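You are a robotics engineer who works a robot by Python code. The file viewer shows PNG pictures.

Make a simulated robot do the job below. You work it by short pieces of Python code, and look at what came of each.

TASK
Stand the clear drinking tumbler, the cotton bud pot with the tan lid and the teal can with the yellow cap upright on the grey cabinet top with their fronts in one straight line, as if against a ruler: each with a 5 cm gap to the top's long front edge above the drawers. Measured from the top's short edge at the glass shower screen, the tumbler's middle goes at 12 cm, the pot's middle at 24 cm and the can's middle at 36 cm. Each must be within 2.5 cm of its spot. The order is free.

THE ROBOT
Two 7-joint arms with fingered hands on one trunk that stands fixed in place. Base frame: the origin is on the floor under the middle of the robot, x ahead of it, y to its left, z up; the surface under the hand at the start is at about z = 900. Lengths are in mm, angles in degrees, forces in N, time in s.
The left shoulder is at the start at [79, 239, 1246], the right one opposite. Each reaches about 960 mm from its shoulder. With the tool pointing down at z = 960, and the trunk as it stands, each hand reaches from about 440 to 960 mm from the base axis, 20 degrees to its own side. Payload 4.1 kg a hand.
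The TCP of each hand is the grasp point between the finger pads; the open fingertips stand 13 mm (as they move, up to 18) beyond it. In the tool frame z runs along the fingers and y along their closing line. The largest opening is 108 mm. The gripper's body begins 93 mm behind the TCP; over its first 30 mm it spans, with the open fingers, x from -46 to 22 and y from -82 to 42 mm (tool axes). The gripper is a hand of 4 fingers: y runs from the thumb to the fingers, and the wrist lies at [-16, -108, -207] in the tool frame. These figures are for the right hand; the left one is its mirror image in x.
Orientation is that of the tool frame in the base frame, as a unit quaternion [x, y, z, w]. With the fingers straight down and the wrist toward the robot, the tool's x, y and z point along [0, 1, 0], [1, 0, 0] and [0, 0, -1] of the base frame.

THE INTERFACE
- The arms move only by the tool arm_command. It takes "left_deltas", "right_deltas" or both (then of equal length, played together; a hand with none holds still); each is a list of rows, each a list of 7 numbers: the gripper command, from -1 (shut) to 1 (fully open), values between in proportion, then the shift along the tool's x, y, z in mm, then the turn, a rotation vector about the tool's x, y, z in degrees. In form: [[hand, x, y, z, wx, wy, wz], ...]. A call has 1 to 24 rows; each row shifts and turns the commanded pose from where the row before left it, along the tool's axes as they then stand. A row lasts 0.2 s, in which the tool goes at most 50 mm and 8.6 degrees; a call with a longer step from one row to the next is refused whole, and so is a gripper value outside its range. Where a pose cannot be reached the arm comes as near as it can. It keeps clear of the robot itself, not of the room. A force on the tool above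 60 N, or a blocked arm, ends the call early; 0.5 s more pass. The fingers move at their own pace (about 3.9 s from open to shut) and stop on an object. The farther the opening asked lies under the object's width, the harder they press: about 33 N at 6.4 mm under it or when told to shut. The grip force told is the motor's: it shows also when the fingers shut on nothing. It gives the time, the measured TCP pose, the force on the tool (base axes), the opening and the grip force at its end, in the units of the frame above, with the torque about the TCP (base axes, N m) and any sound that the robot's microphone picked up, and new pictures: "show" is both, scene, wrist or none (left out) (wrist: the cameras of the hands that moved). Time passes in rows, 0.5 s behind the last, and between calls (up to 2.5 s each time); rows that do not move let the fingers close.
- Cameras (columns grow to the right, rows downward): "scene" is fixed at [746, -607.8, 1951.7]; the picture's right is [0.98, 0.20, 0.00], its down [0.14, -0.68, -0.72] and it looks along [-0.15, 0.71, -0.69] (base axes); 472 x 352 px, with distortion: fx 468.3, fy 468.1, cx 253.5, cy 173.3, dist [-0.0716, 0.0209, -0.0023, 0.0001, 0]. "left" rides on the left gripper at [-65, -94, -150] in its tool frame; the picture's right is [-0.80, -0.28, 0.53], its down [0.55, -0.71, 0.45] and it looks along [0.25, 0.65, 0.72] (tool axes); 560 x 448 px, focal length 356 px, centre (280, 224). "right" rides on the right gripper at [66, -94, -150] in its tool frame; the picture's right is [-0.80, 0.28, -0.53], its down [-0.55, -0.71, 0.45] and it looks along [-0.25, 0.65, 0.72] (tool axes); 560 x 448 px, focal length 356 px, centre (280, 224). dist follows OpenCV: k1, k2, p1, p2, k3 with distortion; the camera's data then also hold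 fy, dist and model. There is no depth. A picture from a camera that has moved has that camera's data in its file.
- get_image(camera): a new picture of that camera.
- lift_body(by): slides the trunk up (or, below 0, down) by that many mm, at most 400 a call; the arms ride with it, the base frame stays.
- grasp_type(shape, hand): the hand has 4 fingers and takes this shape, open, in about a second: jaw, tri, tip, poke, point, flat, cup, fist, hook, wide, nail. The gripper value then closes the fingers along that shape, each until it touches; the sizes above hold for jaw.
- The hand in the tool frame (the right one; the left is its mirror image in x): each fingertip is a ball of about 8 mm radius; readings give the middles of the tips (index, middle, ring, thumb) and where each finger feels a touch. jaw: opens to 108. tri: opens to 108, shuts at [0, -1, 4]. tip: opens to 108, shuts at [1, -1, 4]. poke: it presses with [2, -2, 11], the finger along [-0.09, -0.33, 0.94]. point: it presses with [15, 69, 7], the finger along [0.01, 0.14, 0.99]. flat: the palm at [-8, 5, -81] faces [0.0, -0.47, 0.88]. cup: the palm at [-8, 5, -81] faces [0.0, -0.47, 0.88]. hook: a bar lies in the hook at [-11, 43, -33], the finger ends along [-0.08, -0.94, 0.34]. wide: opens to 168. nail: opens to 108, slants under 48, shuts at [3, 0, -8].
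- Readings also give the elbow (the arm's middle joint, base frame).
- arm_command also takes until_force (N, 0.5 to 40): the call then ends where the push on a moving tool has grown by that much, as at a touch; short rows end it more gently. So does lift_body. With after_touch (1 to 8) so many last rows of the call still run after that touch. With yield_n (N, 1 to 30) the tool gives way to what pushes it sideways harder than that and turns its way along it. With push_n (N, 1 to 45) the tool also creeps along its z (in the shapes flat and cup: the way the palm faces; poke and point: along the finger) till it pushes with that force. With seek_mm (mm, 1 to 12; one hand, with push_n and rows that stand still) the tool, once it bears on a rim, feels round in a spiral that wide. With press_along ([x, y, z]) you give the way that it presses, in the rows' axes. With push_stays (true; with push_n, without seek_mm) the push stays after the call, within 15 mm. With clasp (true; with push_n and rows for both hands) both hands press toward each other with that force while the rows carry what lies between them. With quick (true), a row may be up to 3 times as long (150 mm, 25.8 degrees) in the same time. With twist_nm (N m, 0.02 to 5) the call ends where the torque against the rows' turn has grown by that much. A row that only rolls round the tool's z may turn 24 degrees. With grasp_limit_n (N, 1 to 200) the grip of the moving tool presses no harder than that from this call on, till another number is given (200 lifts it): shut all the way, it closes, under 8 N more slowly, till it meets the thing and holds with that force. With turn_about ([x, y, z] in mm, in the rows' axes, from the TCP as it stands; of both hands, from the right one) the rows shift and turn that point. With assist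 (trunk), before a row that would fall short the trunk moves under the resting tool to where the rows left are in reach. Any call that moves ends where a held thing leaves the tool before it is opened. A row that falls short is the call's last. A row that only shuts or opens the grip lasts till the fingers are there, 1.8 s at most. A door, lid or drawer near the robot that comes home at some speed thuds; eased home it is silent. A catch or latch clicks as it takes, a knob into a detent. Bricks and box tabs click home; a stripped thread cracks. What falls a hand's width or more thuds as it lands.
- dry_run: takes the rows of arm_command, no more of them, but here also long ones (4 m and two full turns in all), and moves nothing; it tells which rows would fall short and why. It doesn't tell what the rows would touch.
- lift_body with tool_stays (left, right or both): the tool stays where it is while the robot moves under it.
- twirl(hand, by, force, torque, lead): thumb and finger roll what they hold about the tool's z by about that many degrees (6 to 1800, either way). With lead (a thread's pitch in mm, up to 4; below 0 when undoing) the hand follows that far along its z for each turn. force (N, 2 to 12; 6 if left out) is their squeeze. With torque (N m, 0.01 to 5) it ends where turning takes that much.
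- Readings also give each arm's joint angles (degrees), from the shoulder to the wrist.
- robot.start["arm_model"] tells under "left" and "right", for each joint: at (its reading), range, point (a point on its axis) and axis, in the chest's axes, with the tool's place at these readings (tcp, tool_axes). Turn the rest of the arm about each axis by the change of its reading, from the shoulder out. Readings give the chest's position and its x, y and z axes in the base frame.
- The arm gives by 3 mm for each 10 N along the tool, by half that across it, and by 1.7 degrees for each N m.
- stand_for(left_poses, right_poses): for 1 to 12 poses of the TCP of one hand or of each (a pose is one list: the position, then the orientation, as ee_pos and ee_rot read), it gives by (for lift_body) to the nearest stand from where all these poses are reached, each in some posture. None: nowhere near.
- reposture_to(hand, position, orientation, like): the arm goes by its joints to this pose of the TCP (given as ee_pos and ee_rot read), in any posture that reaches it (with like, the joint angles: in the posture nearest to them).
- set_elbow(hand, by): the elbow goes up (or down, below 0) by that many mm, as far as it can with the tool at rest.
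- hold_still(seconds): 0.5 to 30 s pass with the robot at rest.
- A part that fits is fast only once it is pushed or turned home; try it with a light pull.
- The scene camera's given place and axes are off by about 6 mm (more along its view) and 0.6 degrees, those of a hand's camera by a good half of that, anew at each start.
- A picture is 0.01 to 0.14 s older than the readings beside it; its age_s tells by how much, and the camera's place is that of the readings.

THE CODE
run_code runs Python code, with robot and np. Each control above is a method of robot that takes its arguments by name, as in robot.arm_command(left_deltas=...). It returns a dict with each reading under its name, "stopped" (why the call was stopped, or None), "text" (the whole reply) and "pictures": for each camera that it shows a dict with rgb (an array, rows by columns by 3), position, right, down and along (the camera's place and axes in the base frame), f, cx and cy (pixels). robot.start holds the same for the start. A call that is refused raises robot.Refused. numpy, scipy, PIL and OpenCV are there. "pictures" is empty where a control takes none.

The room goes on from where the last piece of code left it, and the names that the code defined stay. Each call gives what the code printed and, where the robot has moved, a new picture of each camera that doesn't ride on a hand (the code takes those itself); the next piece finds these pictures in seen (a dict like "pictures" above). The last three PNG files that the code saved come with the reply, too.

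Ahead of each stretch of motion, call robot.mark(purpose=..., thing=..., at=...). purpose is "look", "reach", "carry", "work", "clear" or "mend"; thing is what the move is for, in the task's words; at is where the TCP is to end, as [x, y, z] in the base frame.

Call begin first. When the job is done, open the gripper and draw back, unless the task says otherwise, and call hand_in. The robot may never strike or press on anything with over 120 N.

Request:
begin()

```text
The code runs in /workdir/runs/start0.
time: 0.0
left_ee_pos: [494.4, 429.1, 1288.8]
left_ee_rot: [0.706, 0.708, -0.001, -0.001]
left_force: [-0.2, 0.2, -0.9]
left_wrist_torque: [-0.01, 0.01, 0.02]
left_gripper_width: 107.7
left_grip_force: 0.1
left_shape: jaw
left_fingertips: [[-8.4, 61.2, 3.9], [10.2, 62.6, 3.7], [27.7, 62.0, -0.1], [7.6, -61.8, 1.2]]
left_joint angles: [23.3, 103.3, 11.7, 126.0, 96.1, -81.6, 44.9]
left_elbow: [113.7, 606.0, 1353.0]
right_ee_pos: [590.3, -83.0, 1106.6]
right_ee_rot: [0.707, 0.707, 0.0, 0.0]
right_force: [-0.1, -0.1, -0.8]
right_wrist_torque: [0.02, 0.0, -0.02]
right_gripper_width: 107.8
right_grip_force: 0.1
right_shape: jaw
right_fingertips: [[9.4, 61.2, 4.1], [-9.6, 62.6, 4.3], [-27.4, 61.7, 0.0], [-7.0, -61.0, 2.4]]
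right_joint angles: [66.1, 42.8, -51.2, 129.1, 48.7, -106.9, 83.1]
right_elbow: [421.9, -408.5, 1177.4]
trunk travel left (down, up): [-751.0, 189.0]
chest position: [3.8, 2.7, 1243.7]
chest axes: [[1.0, 0.0, -0.0034], [0.0, 1.0, -0.0013], [0.0034, 0.0013, 1.0]]
at 0 s; pictures: scene
```

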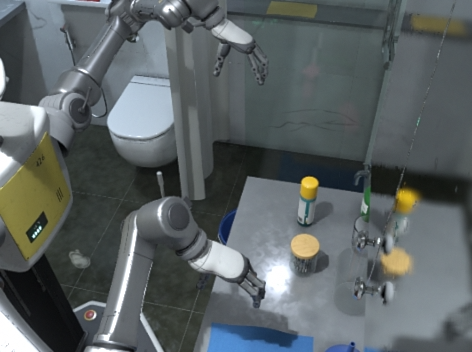

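```python
from PIL import Image
import cv2, json
print(robot.start.keys())
for k,v in robot.start.items():
    if k not in('pictures','text'): print(k, v)
P={}
for c in ['scene','left','right']:
    r=robot.get_image(camera=c)
    p=r['pictures'][c]; P[c]=p
    print(c,{k:v for k,v in p.items() if k!='rgb'})
    im=Image.fromarray(p['rgb'])
    s=3 if c=='scene' else 2
    im.resize((im.width*s,im.height*s),Image.BICUBIC).save(c+'.png')
```

```text
dict_keys(['stopped', 'text', 'time', 'left_ee_pos', 'left_ee_rot', 'left_force', 'left_wrist_torque', 'left_gripper_width', 'left_grip_force', 'left_shape', 'left_fingertips', 'left_joint angles', 'left_elbow', 'right_ee_pos', 'right_ee_rot', 'right_force', 'right_wrist_torque', 'right_gripper_width', 'right_grip_force', 'right_shape', 'right_fingertips', 'right_joint angles', 'right_elbow', 'trunk travel left (down, up)', 'chest position', 'chest axes', 'pictures', 'arm_model'])
stopped None
time 0.0
left_ee_pos [494.4, 429.1, 1288.8]
left_ee_rot [0.706, 0.708, -0.001, -0.001]
left_force [-0.2, 0.2, -0.9]
left_wrist_torque [-0.01, 0.01, 0.02]
left_gripper_width 107.7
left_grip_force 0.1
left_shape jaw
left_fingertips [[-8.4, 61.2, 3.9], [10.2, 62.6, 3.7], [27.7, 62.0, -0.1], [7.6, -61.8, 1.2]]
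left_joint angles [23.3, 103.3, 11.7, 126.0, 96.1, -81.6, 44.9]
left_elbow [113.7, 606.0, 1353.0]
right_ee_pos [590.3, -83.0, 1106.6]
right_ee_rot [0.707, 0.707, 0.0, 0.0]
right_force [-0.1, -0.1, -0.8]
right_wrist_torque [0.02, 0.0, -0.02]
right_gripper_width 107.8
right_grip_force 0.1
right_shape jaw
right_fingertips [[9.4, 61.2, 4.1], [-9.6, 62.6, 4.3], [-27.4, 61.7, 0.0], [-7.0, -61.0, 2.4]]
right_joint angles [66.1, 42.8, -51.2, 129.1, 48.7, -106.9, 83.1]
right_elbow [421.9, -408.5, 1177.4]
trunk travel left (down, up) [-751.0, 189.0]
chest position [3.8, 2.7, 1243.7]
chest axes [[1.0, 0.0, -0.0034], [0.0, 1.0, -0.0013], [0.0034, 0.0013, 1.0]]
arm_model {'left': {'at': [23.29, 103.33, 11.65, 126.04, 96.11, -81.63, 44.89], 'range': [[-66.0, 170.0], [-23.0, 147.0], [-147.0, 147.0], [2.0, 144.0], [-164.0, 164.0], [-115.0, 115.0], [-172.0, 172.0]], 'point': [[65.8, 164.1, 0.7], [74.4, 237.1, 2.6], [77.4, 348.7, 29.8], [110.1, 604.0, 110.8], [194.2, 552.1, 159.6], [375.8, 441.5, 256.7], [409.2, 441.6, 213.0]], 'axis': [[0.001, -0.955, -0.2967], [0.9172, -0.1174, 0.3807], [-0.0258, -0.9712, -0.2371], [0.5746, 0.1796, -0.7985], [-0.6462, 0.6983, -0.308], [-0.5605, -0.7081, -0.4294], [-0.6065, -0.002, 0.7951]], 'slides': [False, False, False, False, False, False, False], 'tcp': [485.3, 425.8, 50.4], 'tool_axes': [[-0.0009, 1.0, 0.0019], [1.0, 0.0009, 0.0059], [0.0059, 0.0019, -1.0]]}, 'right': {'at': [66.06, 42.84, -51.19, 129.13, 48.68, -106.91, 83.09], 'range': [[-66.0, 170.0], [-23.0, 147.0], [-147.0, 147.0], [2.0, 144.0], [-164.0, 164.0], [-115.0, 115.0], [-172.0, 172.0]], 'point': [[65.8, -167.3, 0.3], [85.7, -237.0, 12.6], [180.4, -296.9, -12.6], [419.1, -411.4, -64.7], [441.6, -308.0, -33.8], [474.0, -102.8, 73.3], [507.4, -102.7, 29.6]], 'axis': [[-0.001, -0.9557, 0.2943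], [-0.4028, -0.269, -0.8749], [0.8247, -0.5214, -0.2193], [0.065, -0.2979, 0.9524], [-0.0846, 0.9493, 0.3027], [0.7896, -0.1214, 0.6014], [0.606, 0.0013, -0.7954]], 'slides': [False, False, False, False, False, False, False], 'tcp': [583.4, -86.3, -133.0], 'tool_axes': [[0.0002, 1.0, 0.0017], [1.0, -0.0002, 0.0053], [0.0053, 0.0017, -1.0]]}}
scene {'position': array([ 746. , -607.8, 1951.7]), 'right': array([0.9788, 0.2046, 0.    ]), 'down': array([ 0.1415, -0.6771, -0.7221]), 'along': array([-0.1477,  0.7069, -0.6917]), 'f': 468.3, 'cx': 253.5, 'cy': 173.3, 'fy': 468.1, 'dist': array([-0.0716,  0.0209, -0.0023,  0.0001,  0.    ]), 'model': 'radial', 'age_s': 0.044}
left {'position': array([ 401.6,  364.6, 1441. ]), 'right': array([-0.2842, -0.7976, -0.5321]), 'down': array([-0.7072,  0.5491, -0.4454]), 'along': array([ 0.6474,  0.2496, -0.7201]), 'f': 355.9, 'cx': 280.0, 'cy': 224.0, 'age_s': 0.033}
right {'position': array([ 497. ,  -18.9, 1256. ]), 'right': array([ 0.2843, -0.7977,  0.5317]), 'down': array([-0.7065, -0.5493, -0.4461]), 'along': array([ 0.648 , -0.2488, -0.7199]), 'f': 355.9, 'cx': 280.0, 'cy': 224.0, 'age_s': 0.038}
at 0 s; pictures: scene.png, left.png, right.png
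```

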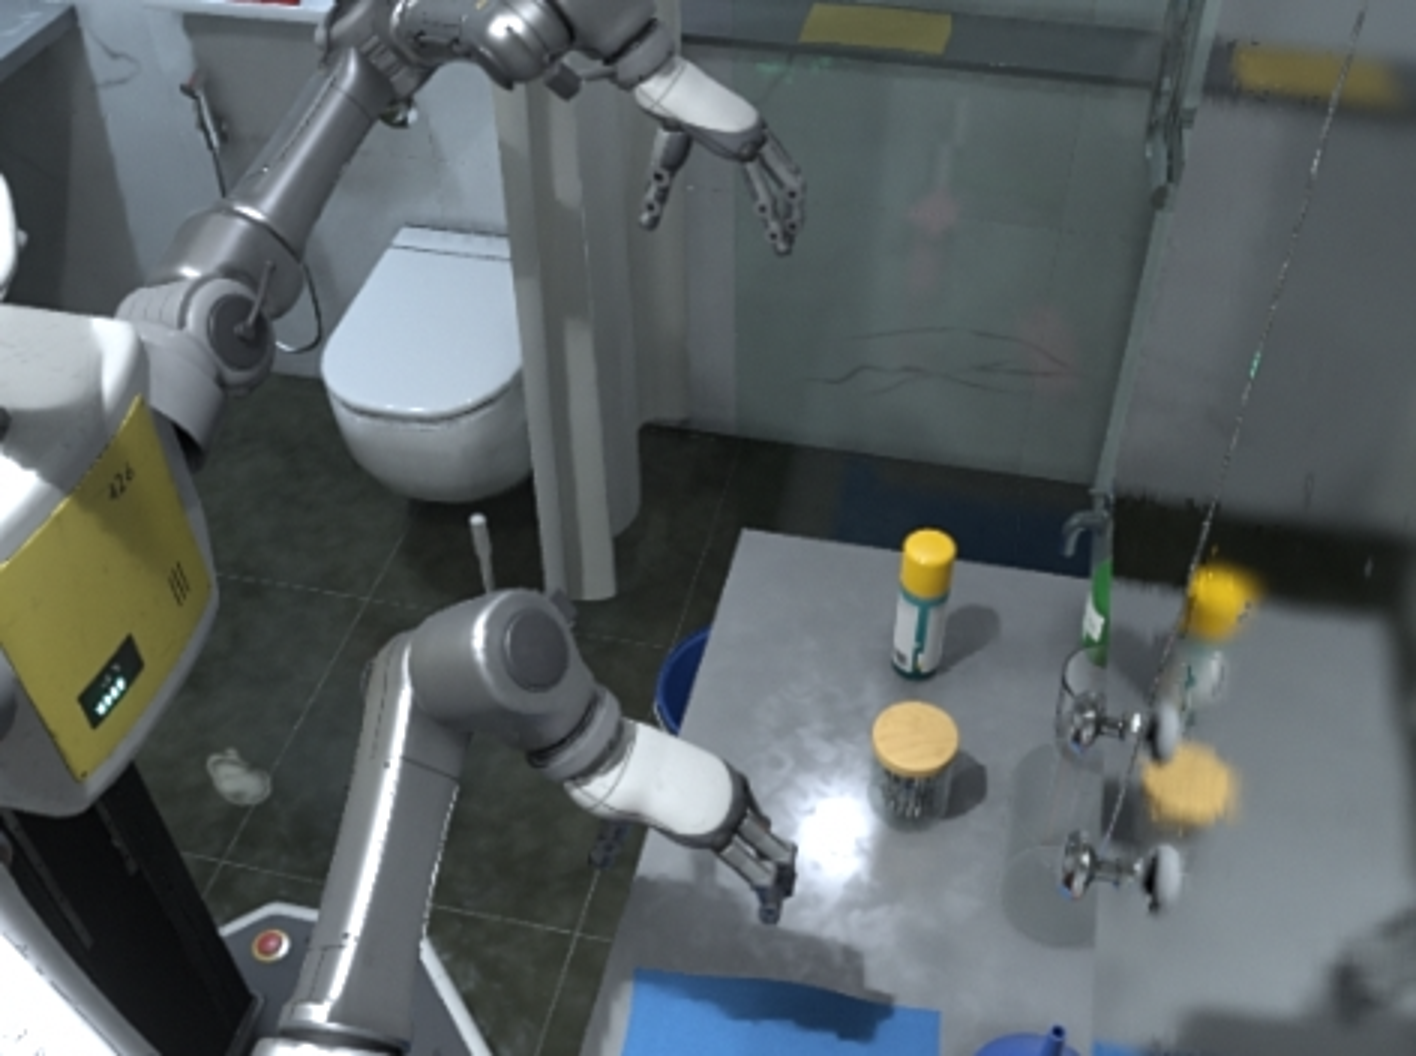

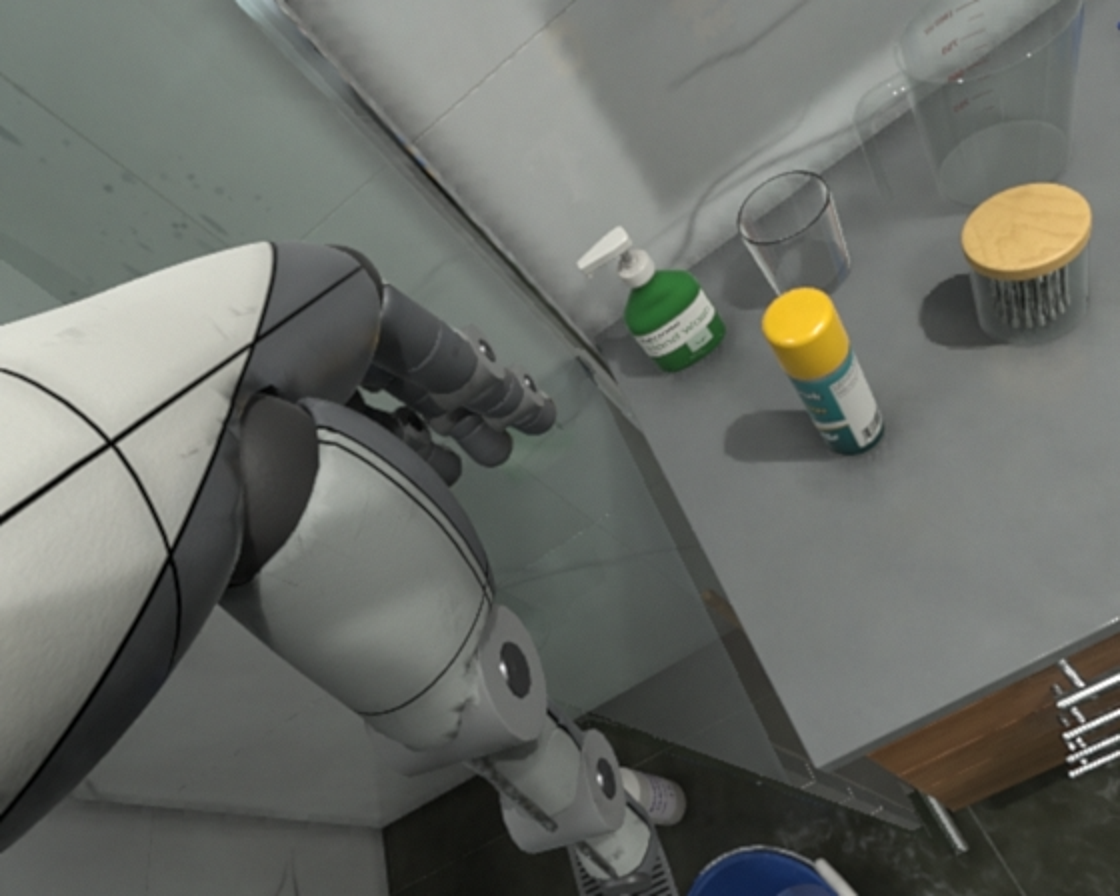

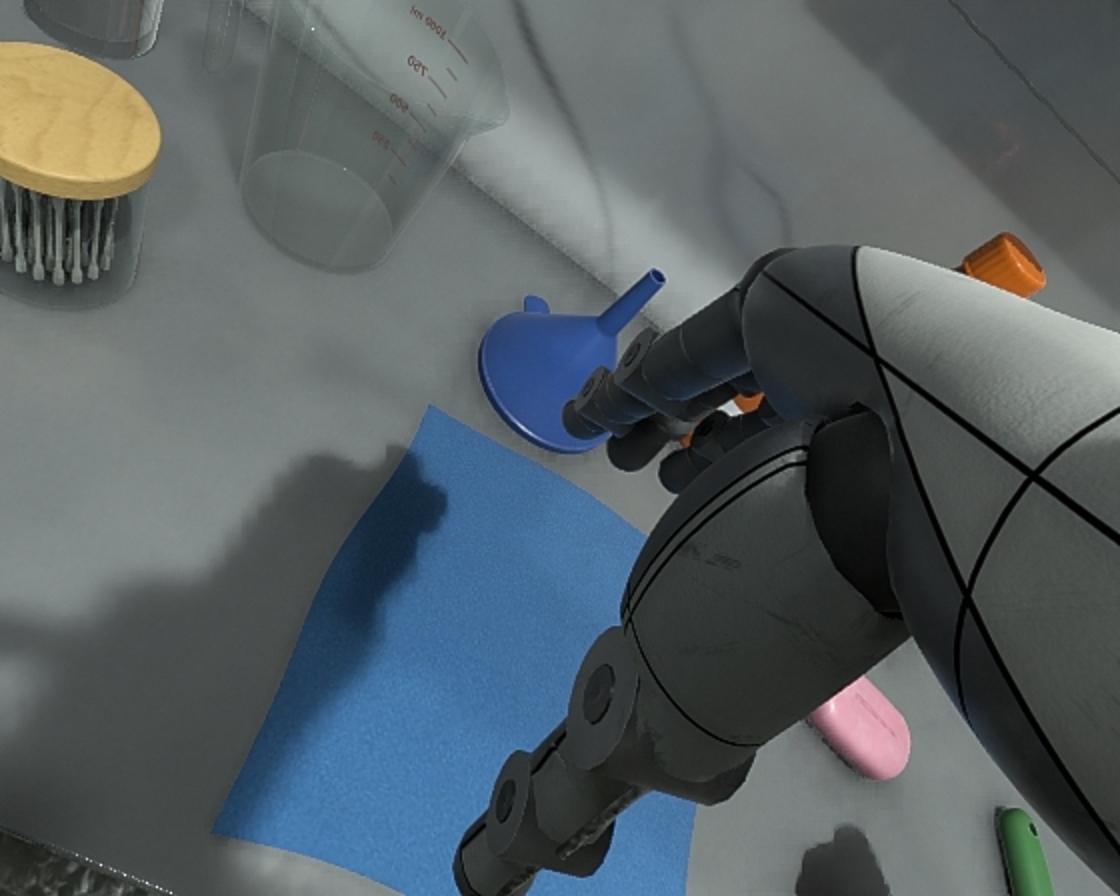

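```python
from scipy.spatial.transform import Rotation as R
from scipy.optimize import least_squares
def grab(c,n=6):
    ims=[]
    for i in range(n):
        p=robot.get_image(camera=c)['pictures'][c]; ims.append(p['rgb'].astype(float))
    p=dict(p); p['rgb']=np.clip(np.mean(ims,0),0,255).astype(np.uint8); return p
def Kmat(p): return np.array([[p['f'],0,p['cx']],[0,p.get('fy',p['f']),p['cy']],[0,0,1.]])
def Rm(p):
    M=np.array([p['right'],p['down'],p['along']]).T
    u,s,vt=np.linalg.svd(M); return u@vt
def ray(p,u,v):
    d=np.array(p['dist'],float) if 'dist' in p else np.zeros(5)
    xy=cv2.undistortPoints(np.array([[[u,v]]],float),Kmat(p),d)[0,0]
    r=Rm(p)@np.array([xy[0],xy[1],1]); return r/np.linalg.norm(r)
def onz(p,u,v,z):
    r=ray(p,u,v); o=np.array(p['position']); return o+r*(z-o[2])/r[2]
def proj(p,X):
    X=np.atleast_2d(np.array(X,float)); Y=(X-np.array(p['position']))@Rm(p)
    d=np.array(p['dist'],float) if 'dist' in p else np.zeros(5)
    return cv2.projectPoints(Y,np.zeros(3),np.zeros(3),Kmat(p),d)[0][:,0]
def tri(obs):
    A=np.zeros((3,3));b=np.zeros(3)
    for p,u,v in obs:
        r=ray(p,u,v);M=np.eye(3)-np.outer(r,r);A+=M;b+=M@np.array(p['position'])
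    X=np.linalg.solve(A,b)
    return X,[np.round(proj(p,X)[0]-[u,v],1) for p,u,v in obs]
from PIL import ImageDraw
def zoom(p,box,s,name,pts=None,gain=1,lines=None,step=10):
    x0,y0,x1,y1=box
    a=np.clip(p['rgb'][y0:y1,x0:x1].astype(float)*gain,0,255).astype(np.uint8)
    im=Image.fromarray(a).resize((a.shape[1]*s,a.shape[0]*s),Image.BICUBIC)
    d=ImageDraw.Draw(im)
    T=lambda u,v:((u-x0+.5)*s,(v-y0+.5)*s)
    for u in range((x0+step-1)//step*step,x1,step):
        x,_=T(u,0); d.line([x,0,x,6],fill='red'); d.text((x+2,6),str(u),fill='yellow')
    for v in range((y0+step-1)//step*step,y1,step):
        _,y=T(0,v); d.line([0,y,6,y],fill='red'); d.text((8,y-5),str(v),fill='yellow')
    if pts is not None:
        for u,v in pts:
            x,y=T(u,v); d.ellipse([x-1,y-1,x+1,y+1],fill='red')
    if lines is not None:
        for L in lines: d.line([T(*q) for q in L],fill='red')
    im.save(name)
P0={c:grab(c) for c in ['scene','left','right']}
zoom(P0['scene'],(190,150,410,352),6,'a.png')
zoom(P0['left'],(280,60,560,240),5,'b.png')
zoom(P0['left'],(280,170,560,448),4,'c.png')
print(robot.get_image(camera='scene')['text'])
```

```text
taken
at 0 s; pictures: a.png, b.png, c.png
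```

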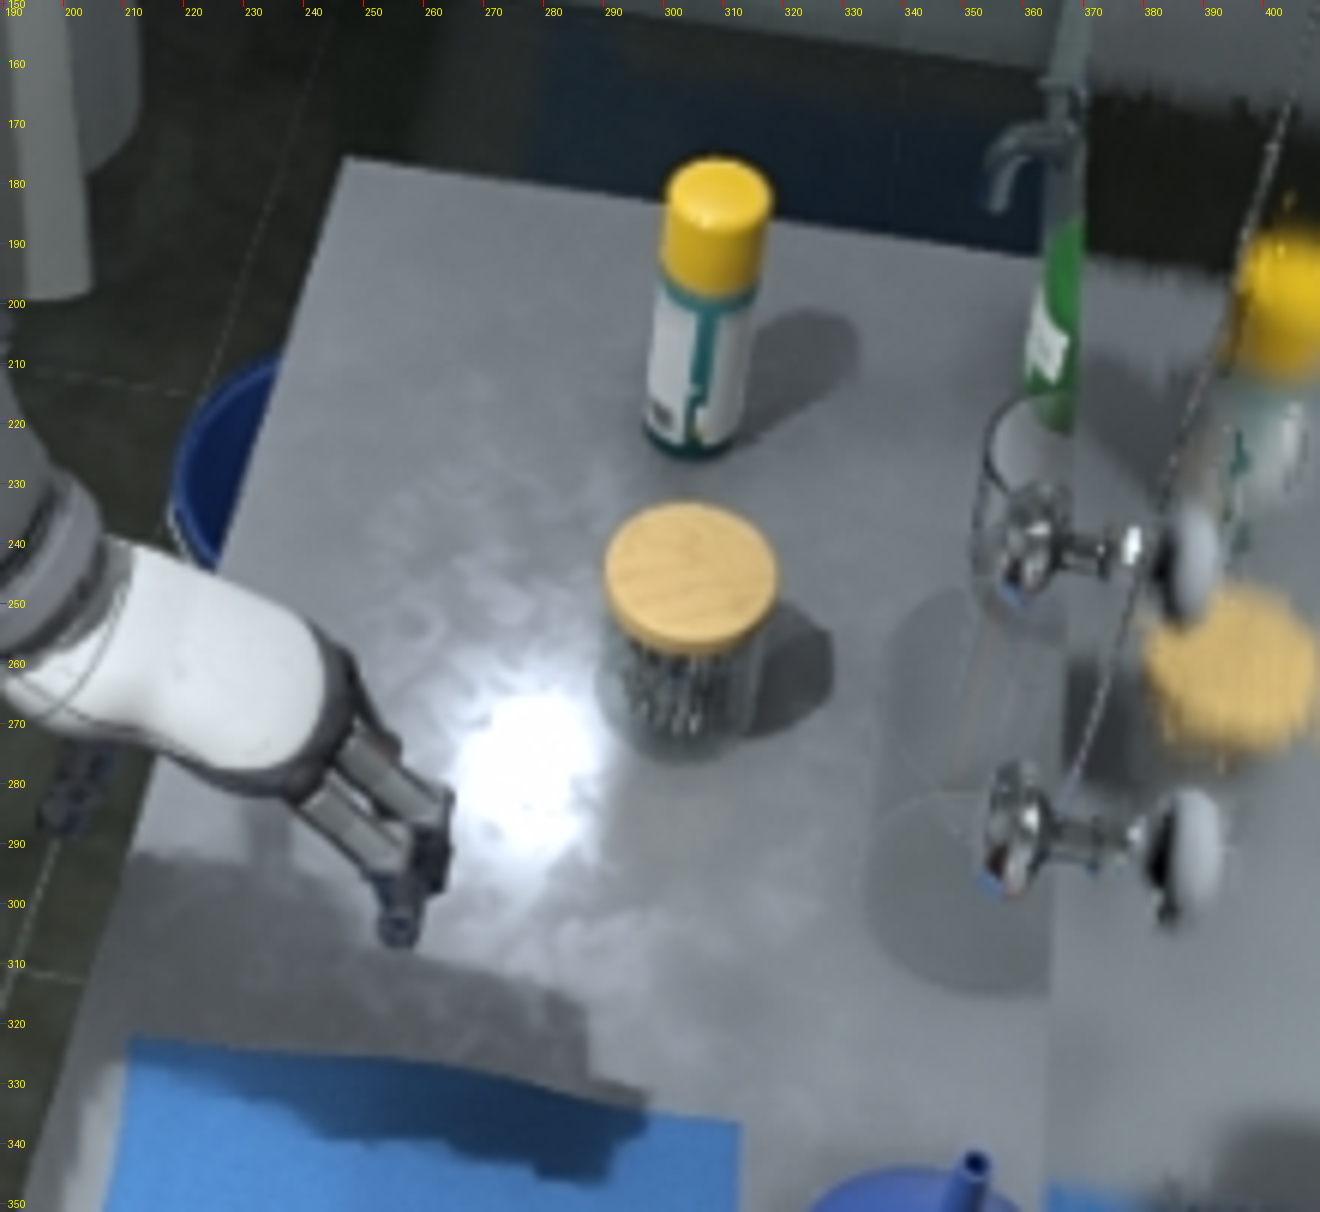

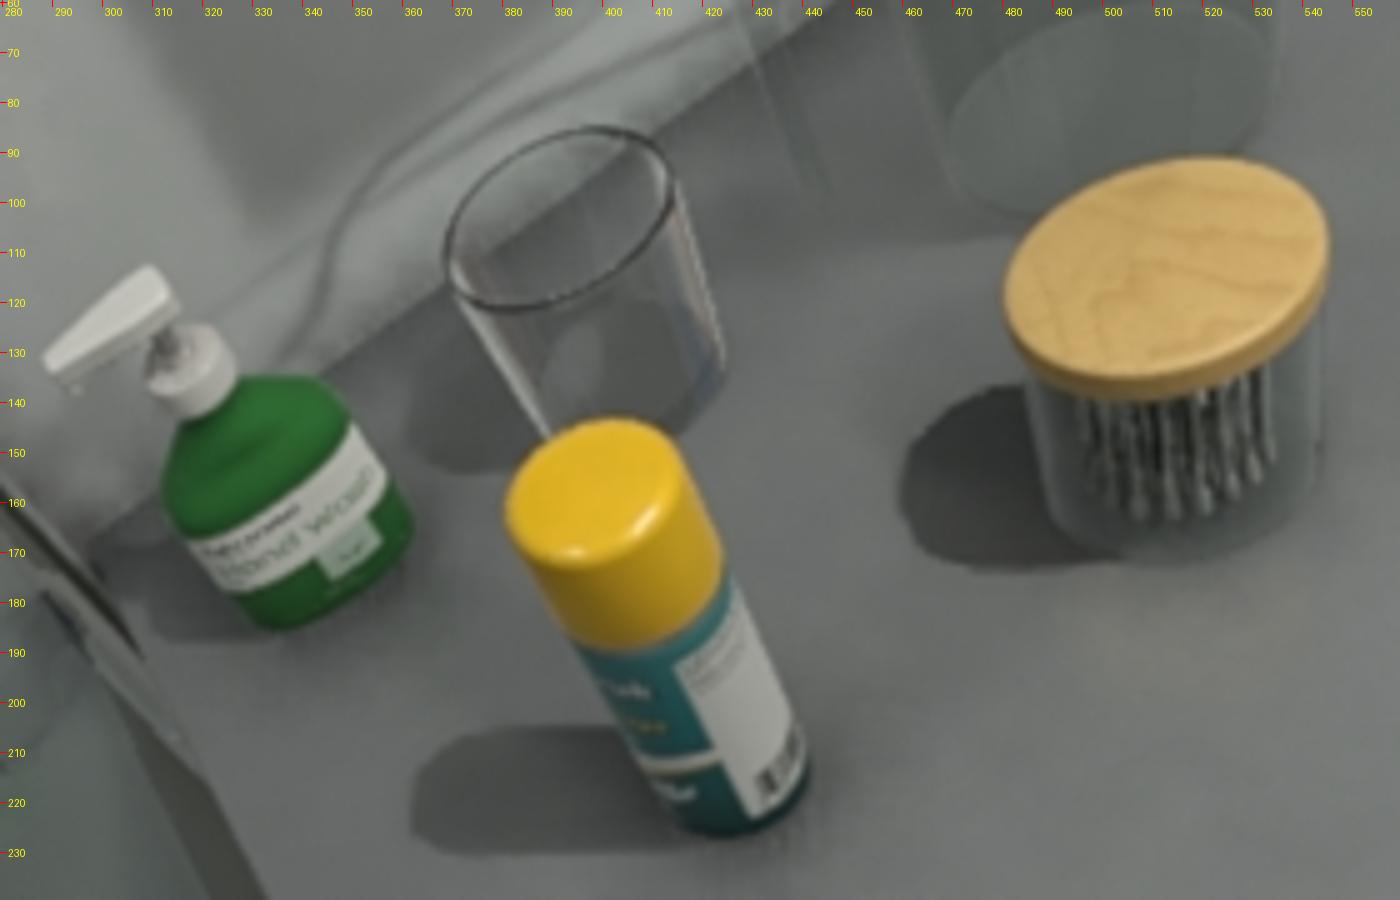

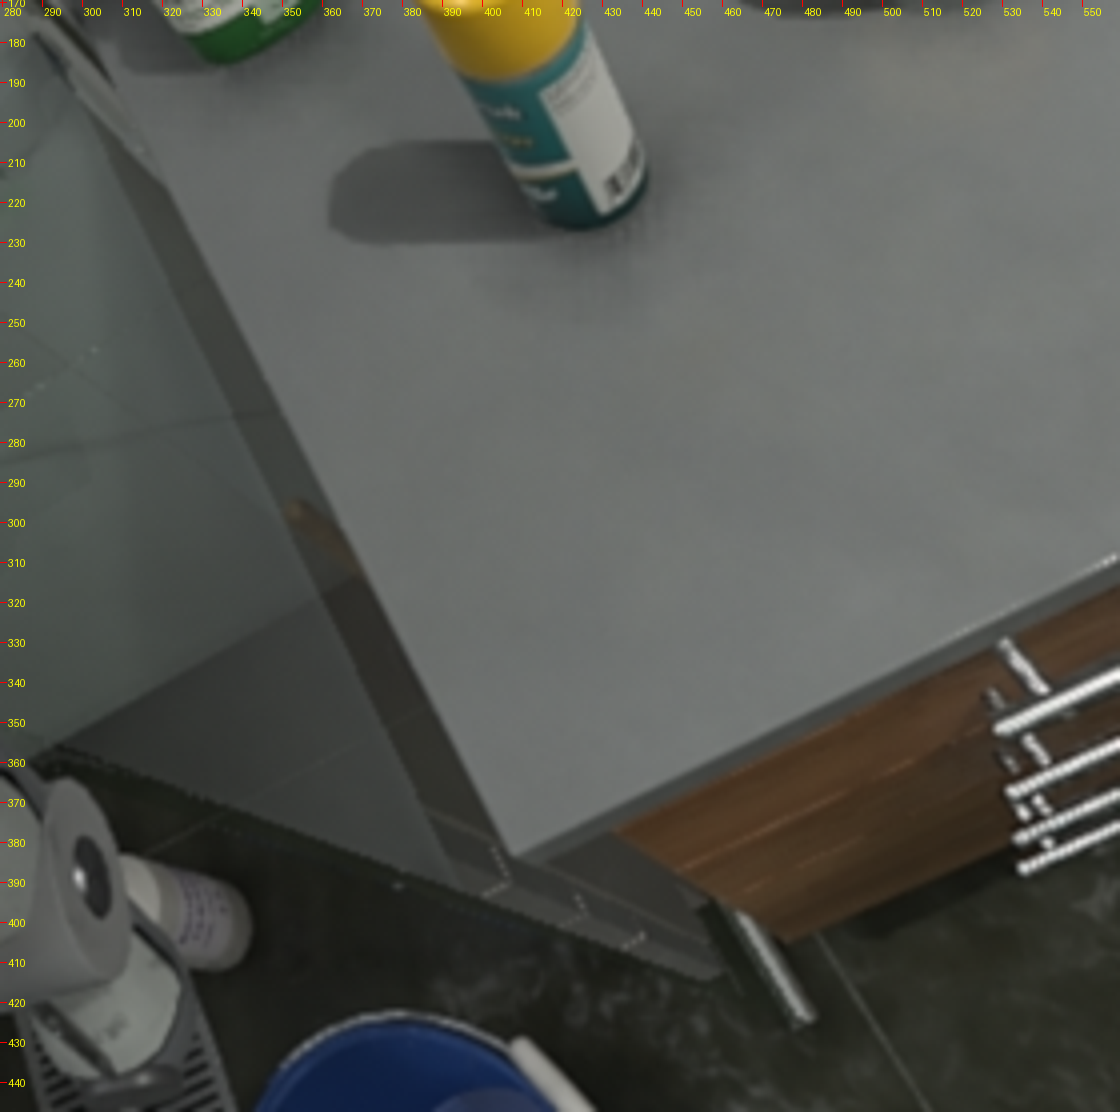

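```python
np.set_printoptions(precision=2,suppress=True,linewidth=160)
S,L,Rr=P0['scene'],P0['left'],P0['right']
print('corner',tri([(S,246.8,175.3),(L,407.3,383)]))
print('can top',tri([(S,309.3,182),(L,398.5,157)]))
print('pot top',tri([(S,304.7,244.7),(L,513,113)]))
print('cloth1',tri([(S,211.3,322.3),(Rr,106.3,415.5)]))
print('cloth2',tri([(S,312.8,336.7),(Rr,215,202)]))
print('funnel',tri([(S,352,343.6),(Rr,328,138)]))
print('tumb top',tri([(S,365,225),(L,391.5,103)]))
for uv in [(246.8,175.3),(362,192.3),(226,244),(193.5,351),(365,300),(368.5,230)]: print('S',uv,onz(S,*uv,900))
for uv in [(407.3,383),(321,216),(559,307),(298,168),(445,60),(370,112)]: print('L',uv,onz(L,*uv,900))
for uv in [(0,414),(88,447),(228,85),(330,165)]: print('R',uv,onz(Rr,*uv,900))
zoom(S,(330,0,472,352),4,'a.png',gain=1.3)
zoom(Rr,(0,0,280,200),5,'b.png',gain=1.3)
zoom(L,(100,0,560,200),3,'c.png',gain=1.3,step=20)
```

```text
corner (array([507.37, 463.67, 895.47]), [array([ 2.3, -0.9]), array([5.4, 4. ])])
can top (array([ 714.52,  306.07, 1061.46]), [array([ 1.9, -1.5]), array([4.7, 1.9])])
pot top (array([727.73, 147.08, 988.83]), [array([ 1.8, -1. ]), array([4.1, 1.3])])
cloth1 (array([531.14, -66.95, 893.94]), [array([ 1.8, -0.4]), array([-0.8,  6.3])])
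cloth2 (array([780.05, -54.1 , 900.34]), [array([ 1.7, -1.8]), array([1. , 4.5])])
funnel (array([ 858.61, -118.06, 1023.93]), [array([ 1.5, -2.1]), array([0.9, 4.6])])
tumb top (array([879.21, 247.08, 991.7 ]), [array([ 2.4, -2.1]), array([4.7, 1.8])])
S (246.8, 175.3) [502.11 453.35 900.  ]
S (362, 192.3) [871.06 451.97 900.  ]
S (226, 244) [504.55 169.7  900.  ]
S (193.5, 351) [ 507.06 -152.73  900.  ]
S (365, 300) [895.58  66.99 900.  ]
S (368.5, 230) [896.12 302.23 900.  ]
L (407.3, 383) [513.67 466.85 900.  ]
L (321, 216) [843.84 466.6  900.  ]
L (559, 307) [514.8  256.69 900.  ]
L (298, 168) [996.45 462.83 900.  ]
L (445, 60) [999.43  99.5  900.  ]
L (370, 112) [1005.9   270.07  900.  ]
R (0, 414) [509.17   3.23 900.  ]
R (88, 447) [511.35 -63.91 900.  ]
R (228, 85) [1000.98   28.08  900.  ]
R (330, 165) [ 998.77 -187.08  900.  ]
at 0 s; pictures: a.png, b.png, c.png
```

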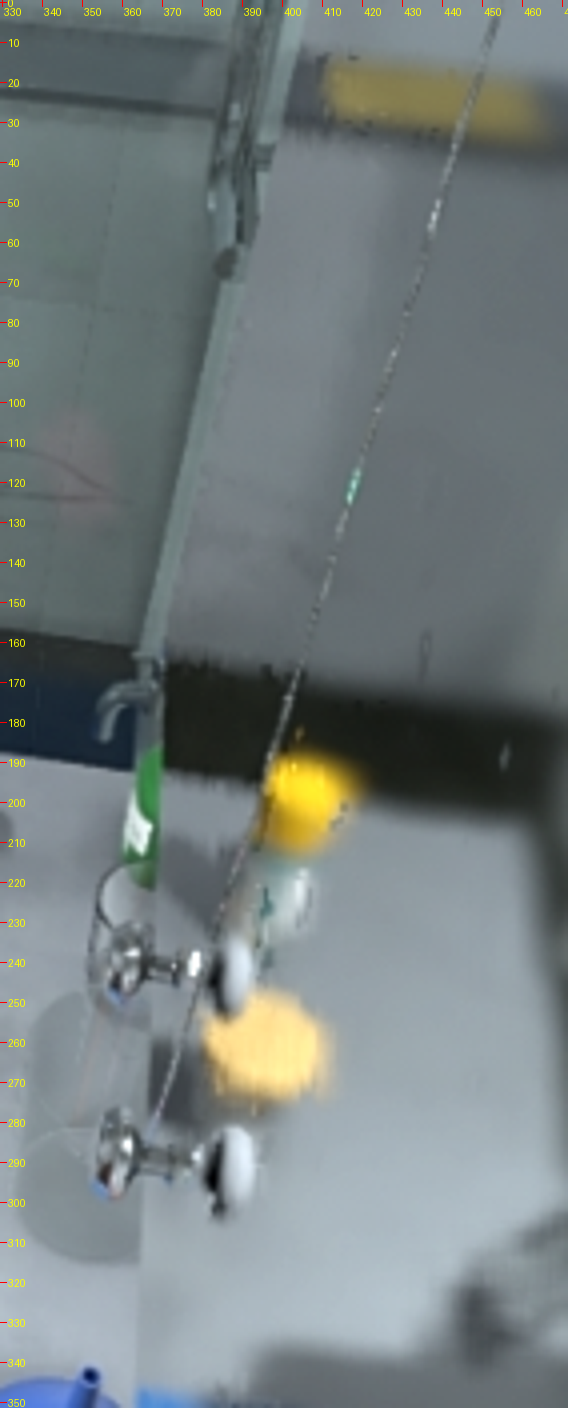

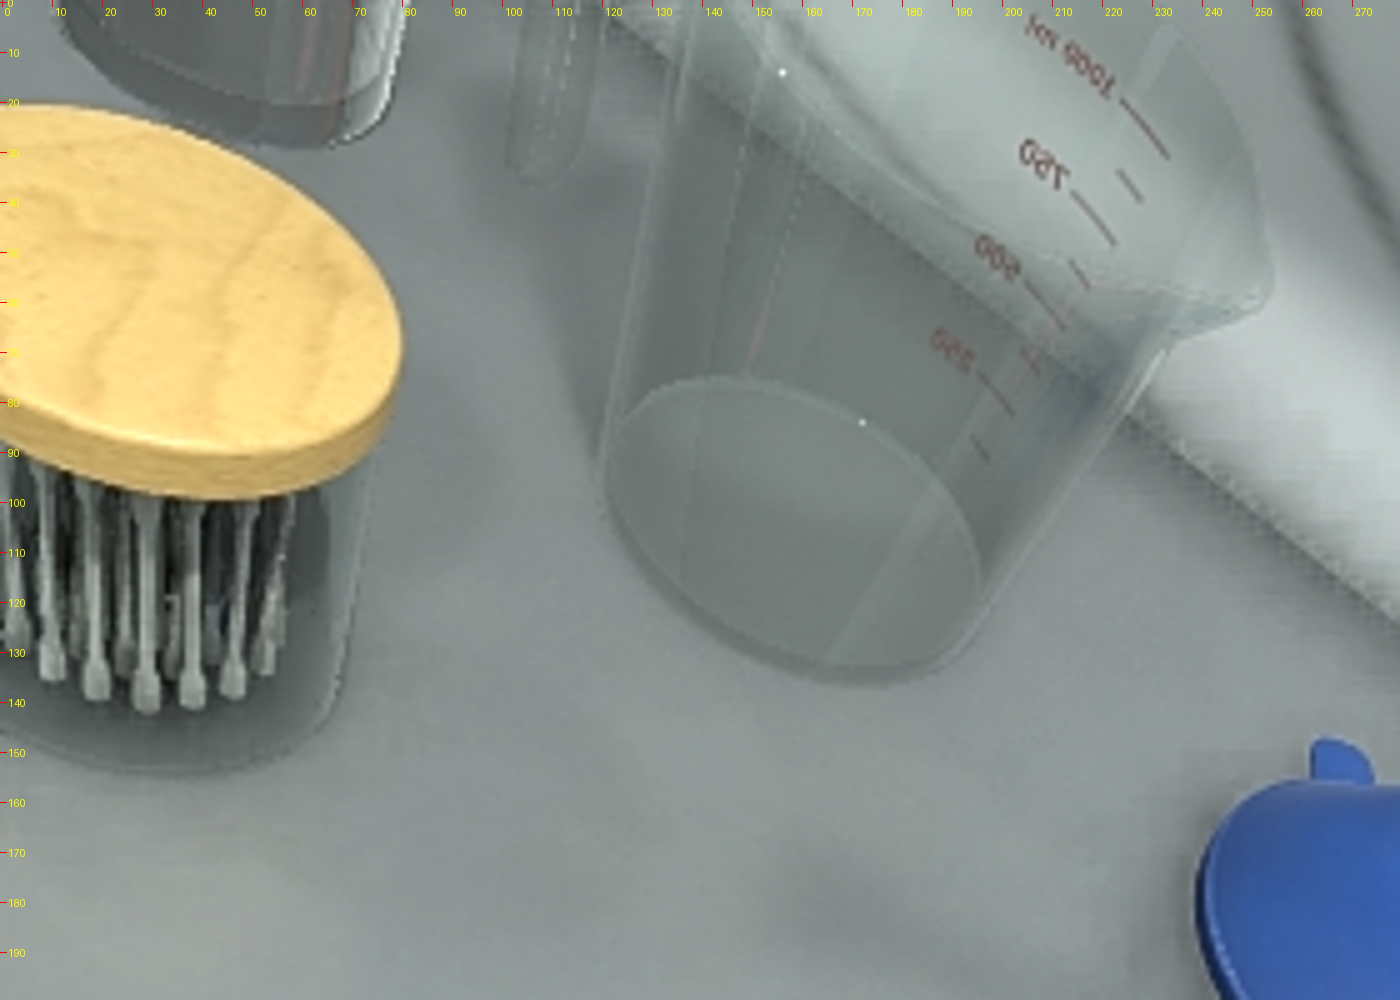

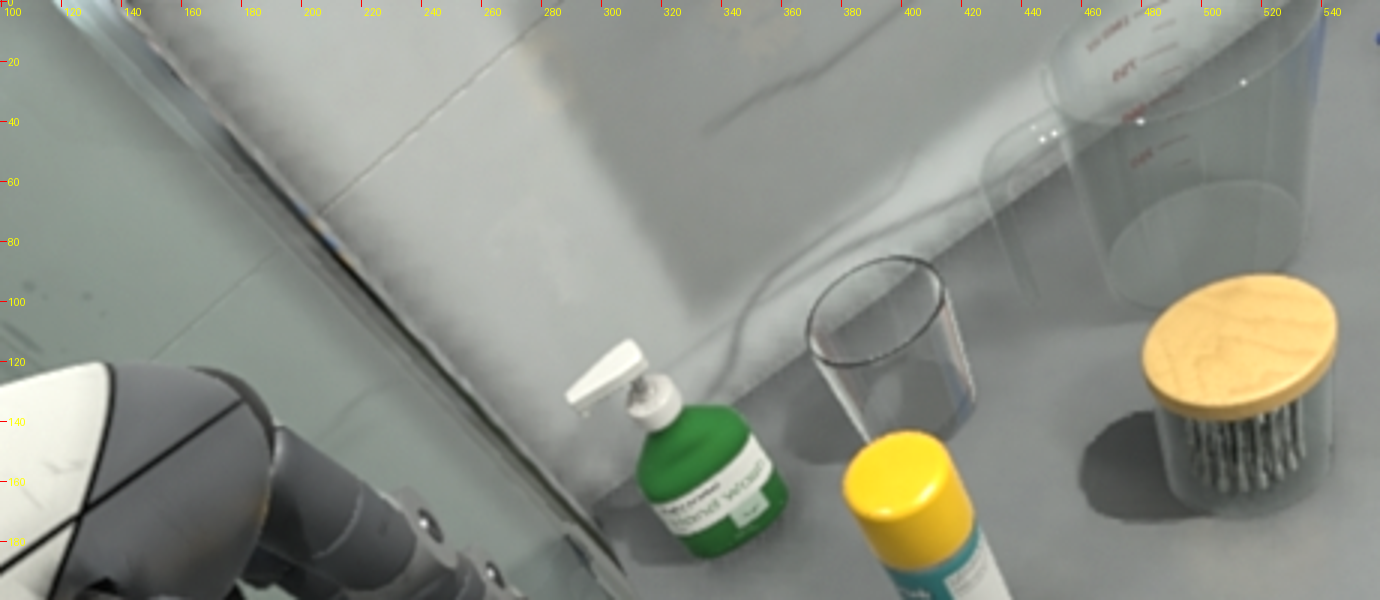

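```python
a=onz(S,395,261,989); b=onz(S,304.7,244.7,989); print('mirror x',(a[0]+b[0])/2,a,b)
a=onz(S,404,196,1061); b=onz(S,309.3,182,1061); print('mirror x',(a[0]+b[0])/2,a,b)
def onax(p,u,v,i,val):
    r=ray(p,u,v); o=np.array(p['position']); return o+r*(val-o[i])/r[i]
xm=(a[0]+b[0])/2
for uv in [(365,300),(371,165),(405,0),(372,242),(371,290)]: print(uv,onax(S,*uv,0,xm))
print('glass foot',onz(L,460,413,0),onz(L,457,396,0))
for y in (480,490,500,510,520):
    print(y,[onax(L,*uv,1,y) for uv in [(290,358),(392,389),(460,413),(300,190),(215,80),(140,0)]])
for z in (0,100,200,400): print('curtain',z,onz(S,193,199,z),onz(S,210,175,z))
print('soap',onz(L,345,172,900), 'jug',onz(Rr,158,106,903),onz(L,500,82,903),'handle',tri([(L,441,99),(Rr,107,35)]))
zoom(L,(160,120,400,448),4,'a.png',gain=1.8)
zoom(S,(190,0,290,100),10,'b.png',gain=1.3,pts=proj(S,np.array(robot.start['left_ee_pos'])+R.from_quat(robot.start['left_ee_rot']).apply(robot.start['left_fingertips'])))
zoom(S,(180,225,280,325),10,'c.png',gain=1.3,pts=proj(S,np.array(robot.start['right_ee_pos'])+R.from_quat(robot.start['right_ee_rot']).apply(robot.start['right_fingertips'])))
```

```text
mirror x 838.0343270441897 [952.51 136.96 989.  ] [723.56 142.94 989.  ]
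mirror x 836.0174664898167 [ 961.82  298.42 1061.  ] [ 710.22  299.91 1061.  ]
(365, 300) [ 836.02 -201.71 1318.79]
(371, 165) [ 836.02  111.28 1317.95]
(405, 0) [ 836.02  159.88 1637.48]
(372, 242) [ 836.02 -123.91 1365.16]
(371, 290) [ 836.02 -218.58 1373.33]
glass foot [552.22 526.68   0.  ] [598.9  506.74   0.  ]
480 [array([ 500.83,  480.  , 1200.96]), array([506.46, 480.  , 942.44]), array([508.84, 480.  , 415.04]), array([930.97, 480.  , 905.23]), array([1058.37,  480.  , 1145.94]), array([1039.69,  480.  , 1318.89])]
490 [array([ 509.42,  490.  , 1180.15]), array([515.55, 490.  , 899.24]), array([518.13, 490.  , 326.14]), array([976.84, 490.  , 858.8 ]), array([1115.28,  490.  , 1120.38]), array([1094.98,  490.  , 1308.3 ])]
500 [array([ 518.02,  500.  , 1159.35]), array([524.64, 500.  , 856.04]), array([527.42, 500.  , 237.23]), array([1022.71,  500.  ,  812.37]), array([1172.19,  500.  , 1094.81]), array([1150.28,  500.  , 1297.72])]
510 [array([ 526.62,  510.  , 1138.55]), array([533.72, 510.  , 812.83]), array([536.72, 510.  , 148.33]), array([1068.59,  510.  ,  765.95]), array([1229.11,  510.  , 1069.24]), array([1205.57,  510.  , 1287.14])]
520 [array([ 535.22,  520.  , 1117.75]), array([542.81, 520.  , 769.63]), array([546.01, 520.  ,  59.42]), array([1114.46,  520.  ,  719.52]), array([1286.02,  520.  , 1043.67]), array([1260.86,  520.  , 1276.56])]
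curtain 0 [  34.64 1108.19    0.  ] [  76.49 1318.66    0.  ]
curtain 100 [  71.09 1020.26  100.  ] [ 110.8  1219.95  100.  ]
curtain 200 [107.53 932.34 200.  ] [ 145.1  1121.24  200.  ]
curtain 400 [180.43 756.5  400.  ] [213.71 923.83 400.  ]
soap [904.21 381.69 900.  ] jug [864.3   77.87 903.  ] [867.11  79.03 903.  ] handle (array([888.96, 171.39, 928.77]), [array([0.2, 0.5]), array([ 0.5, -0.5])])
at 0 s; pictures: a.png, b.png, c.png
```

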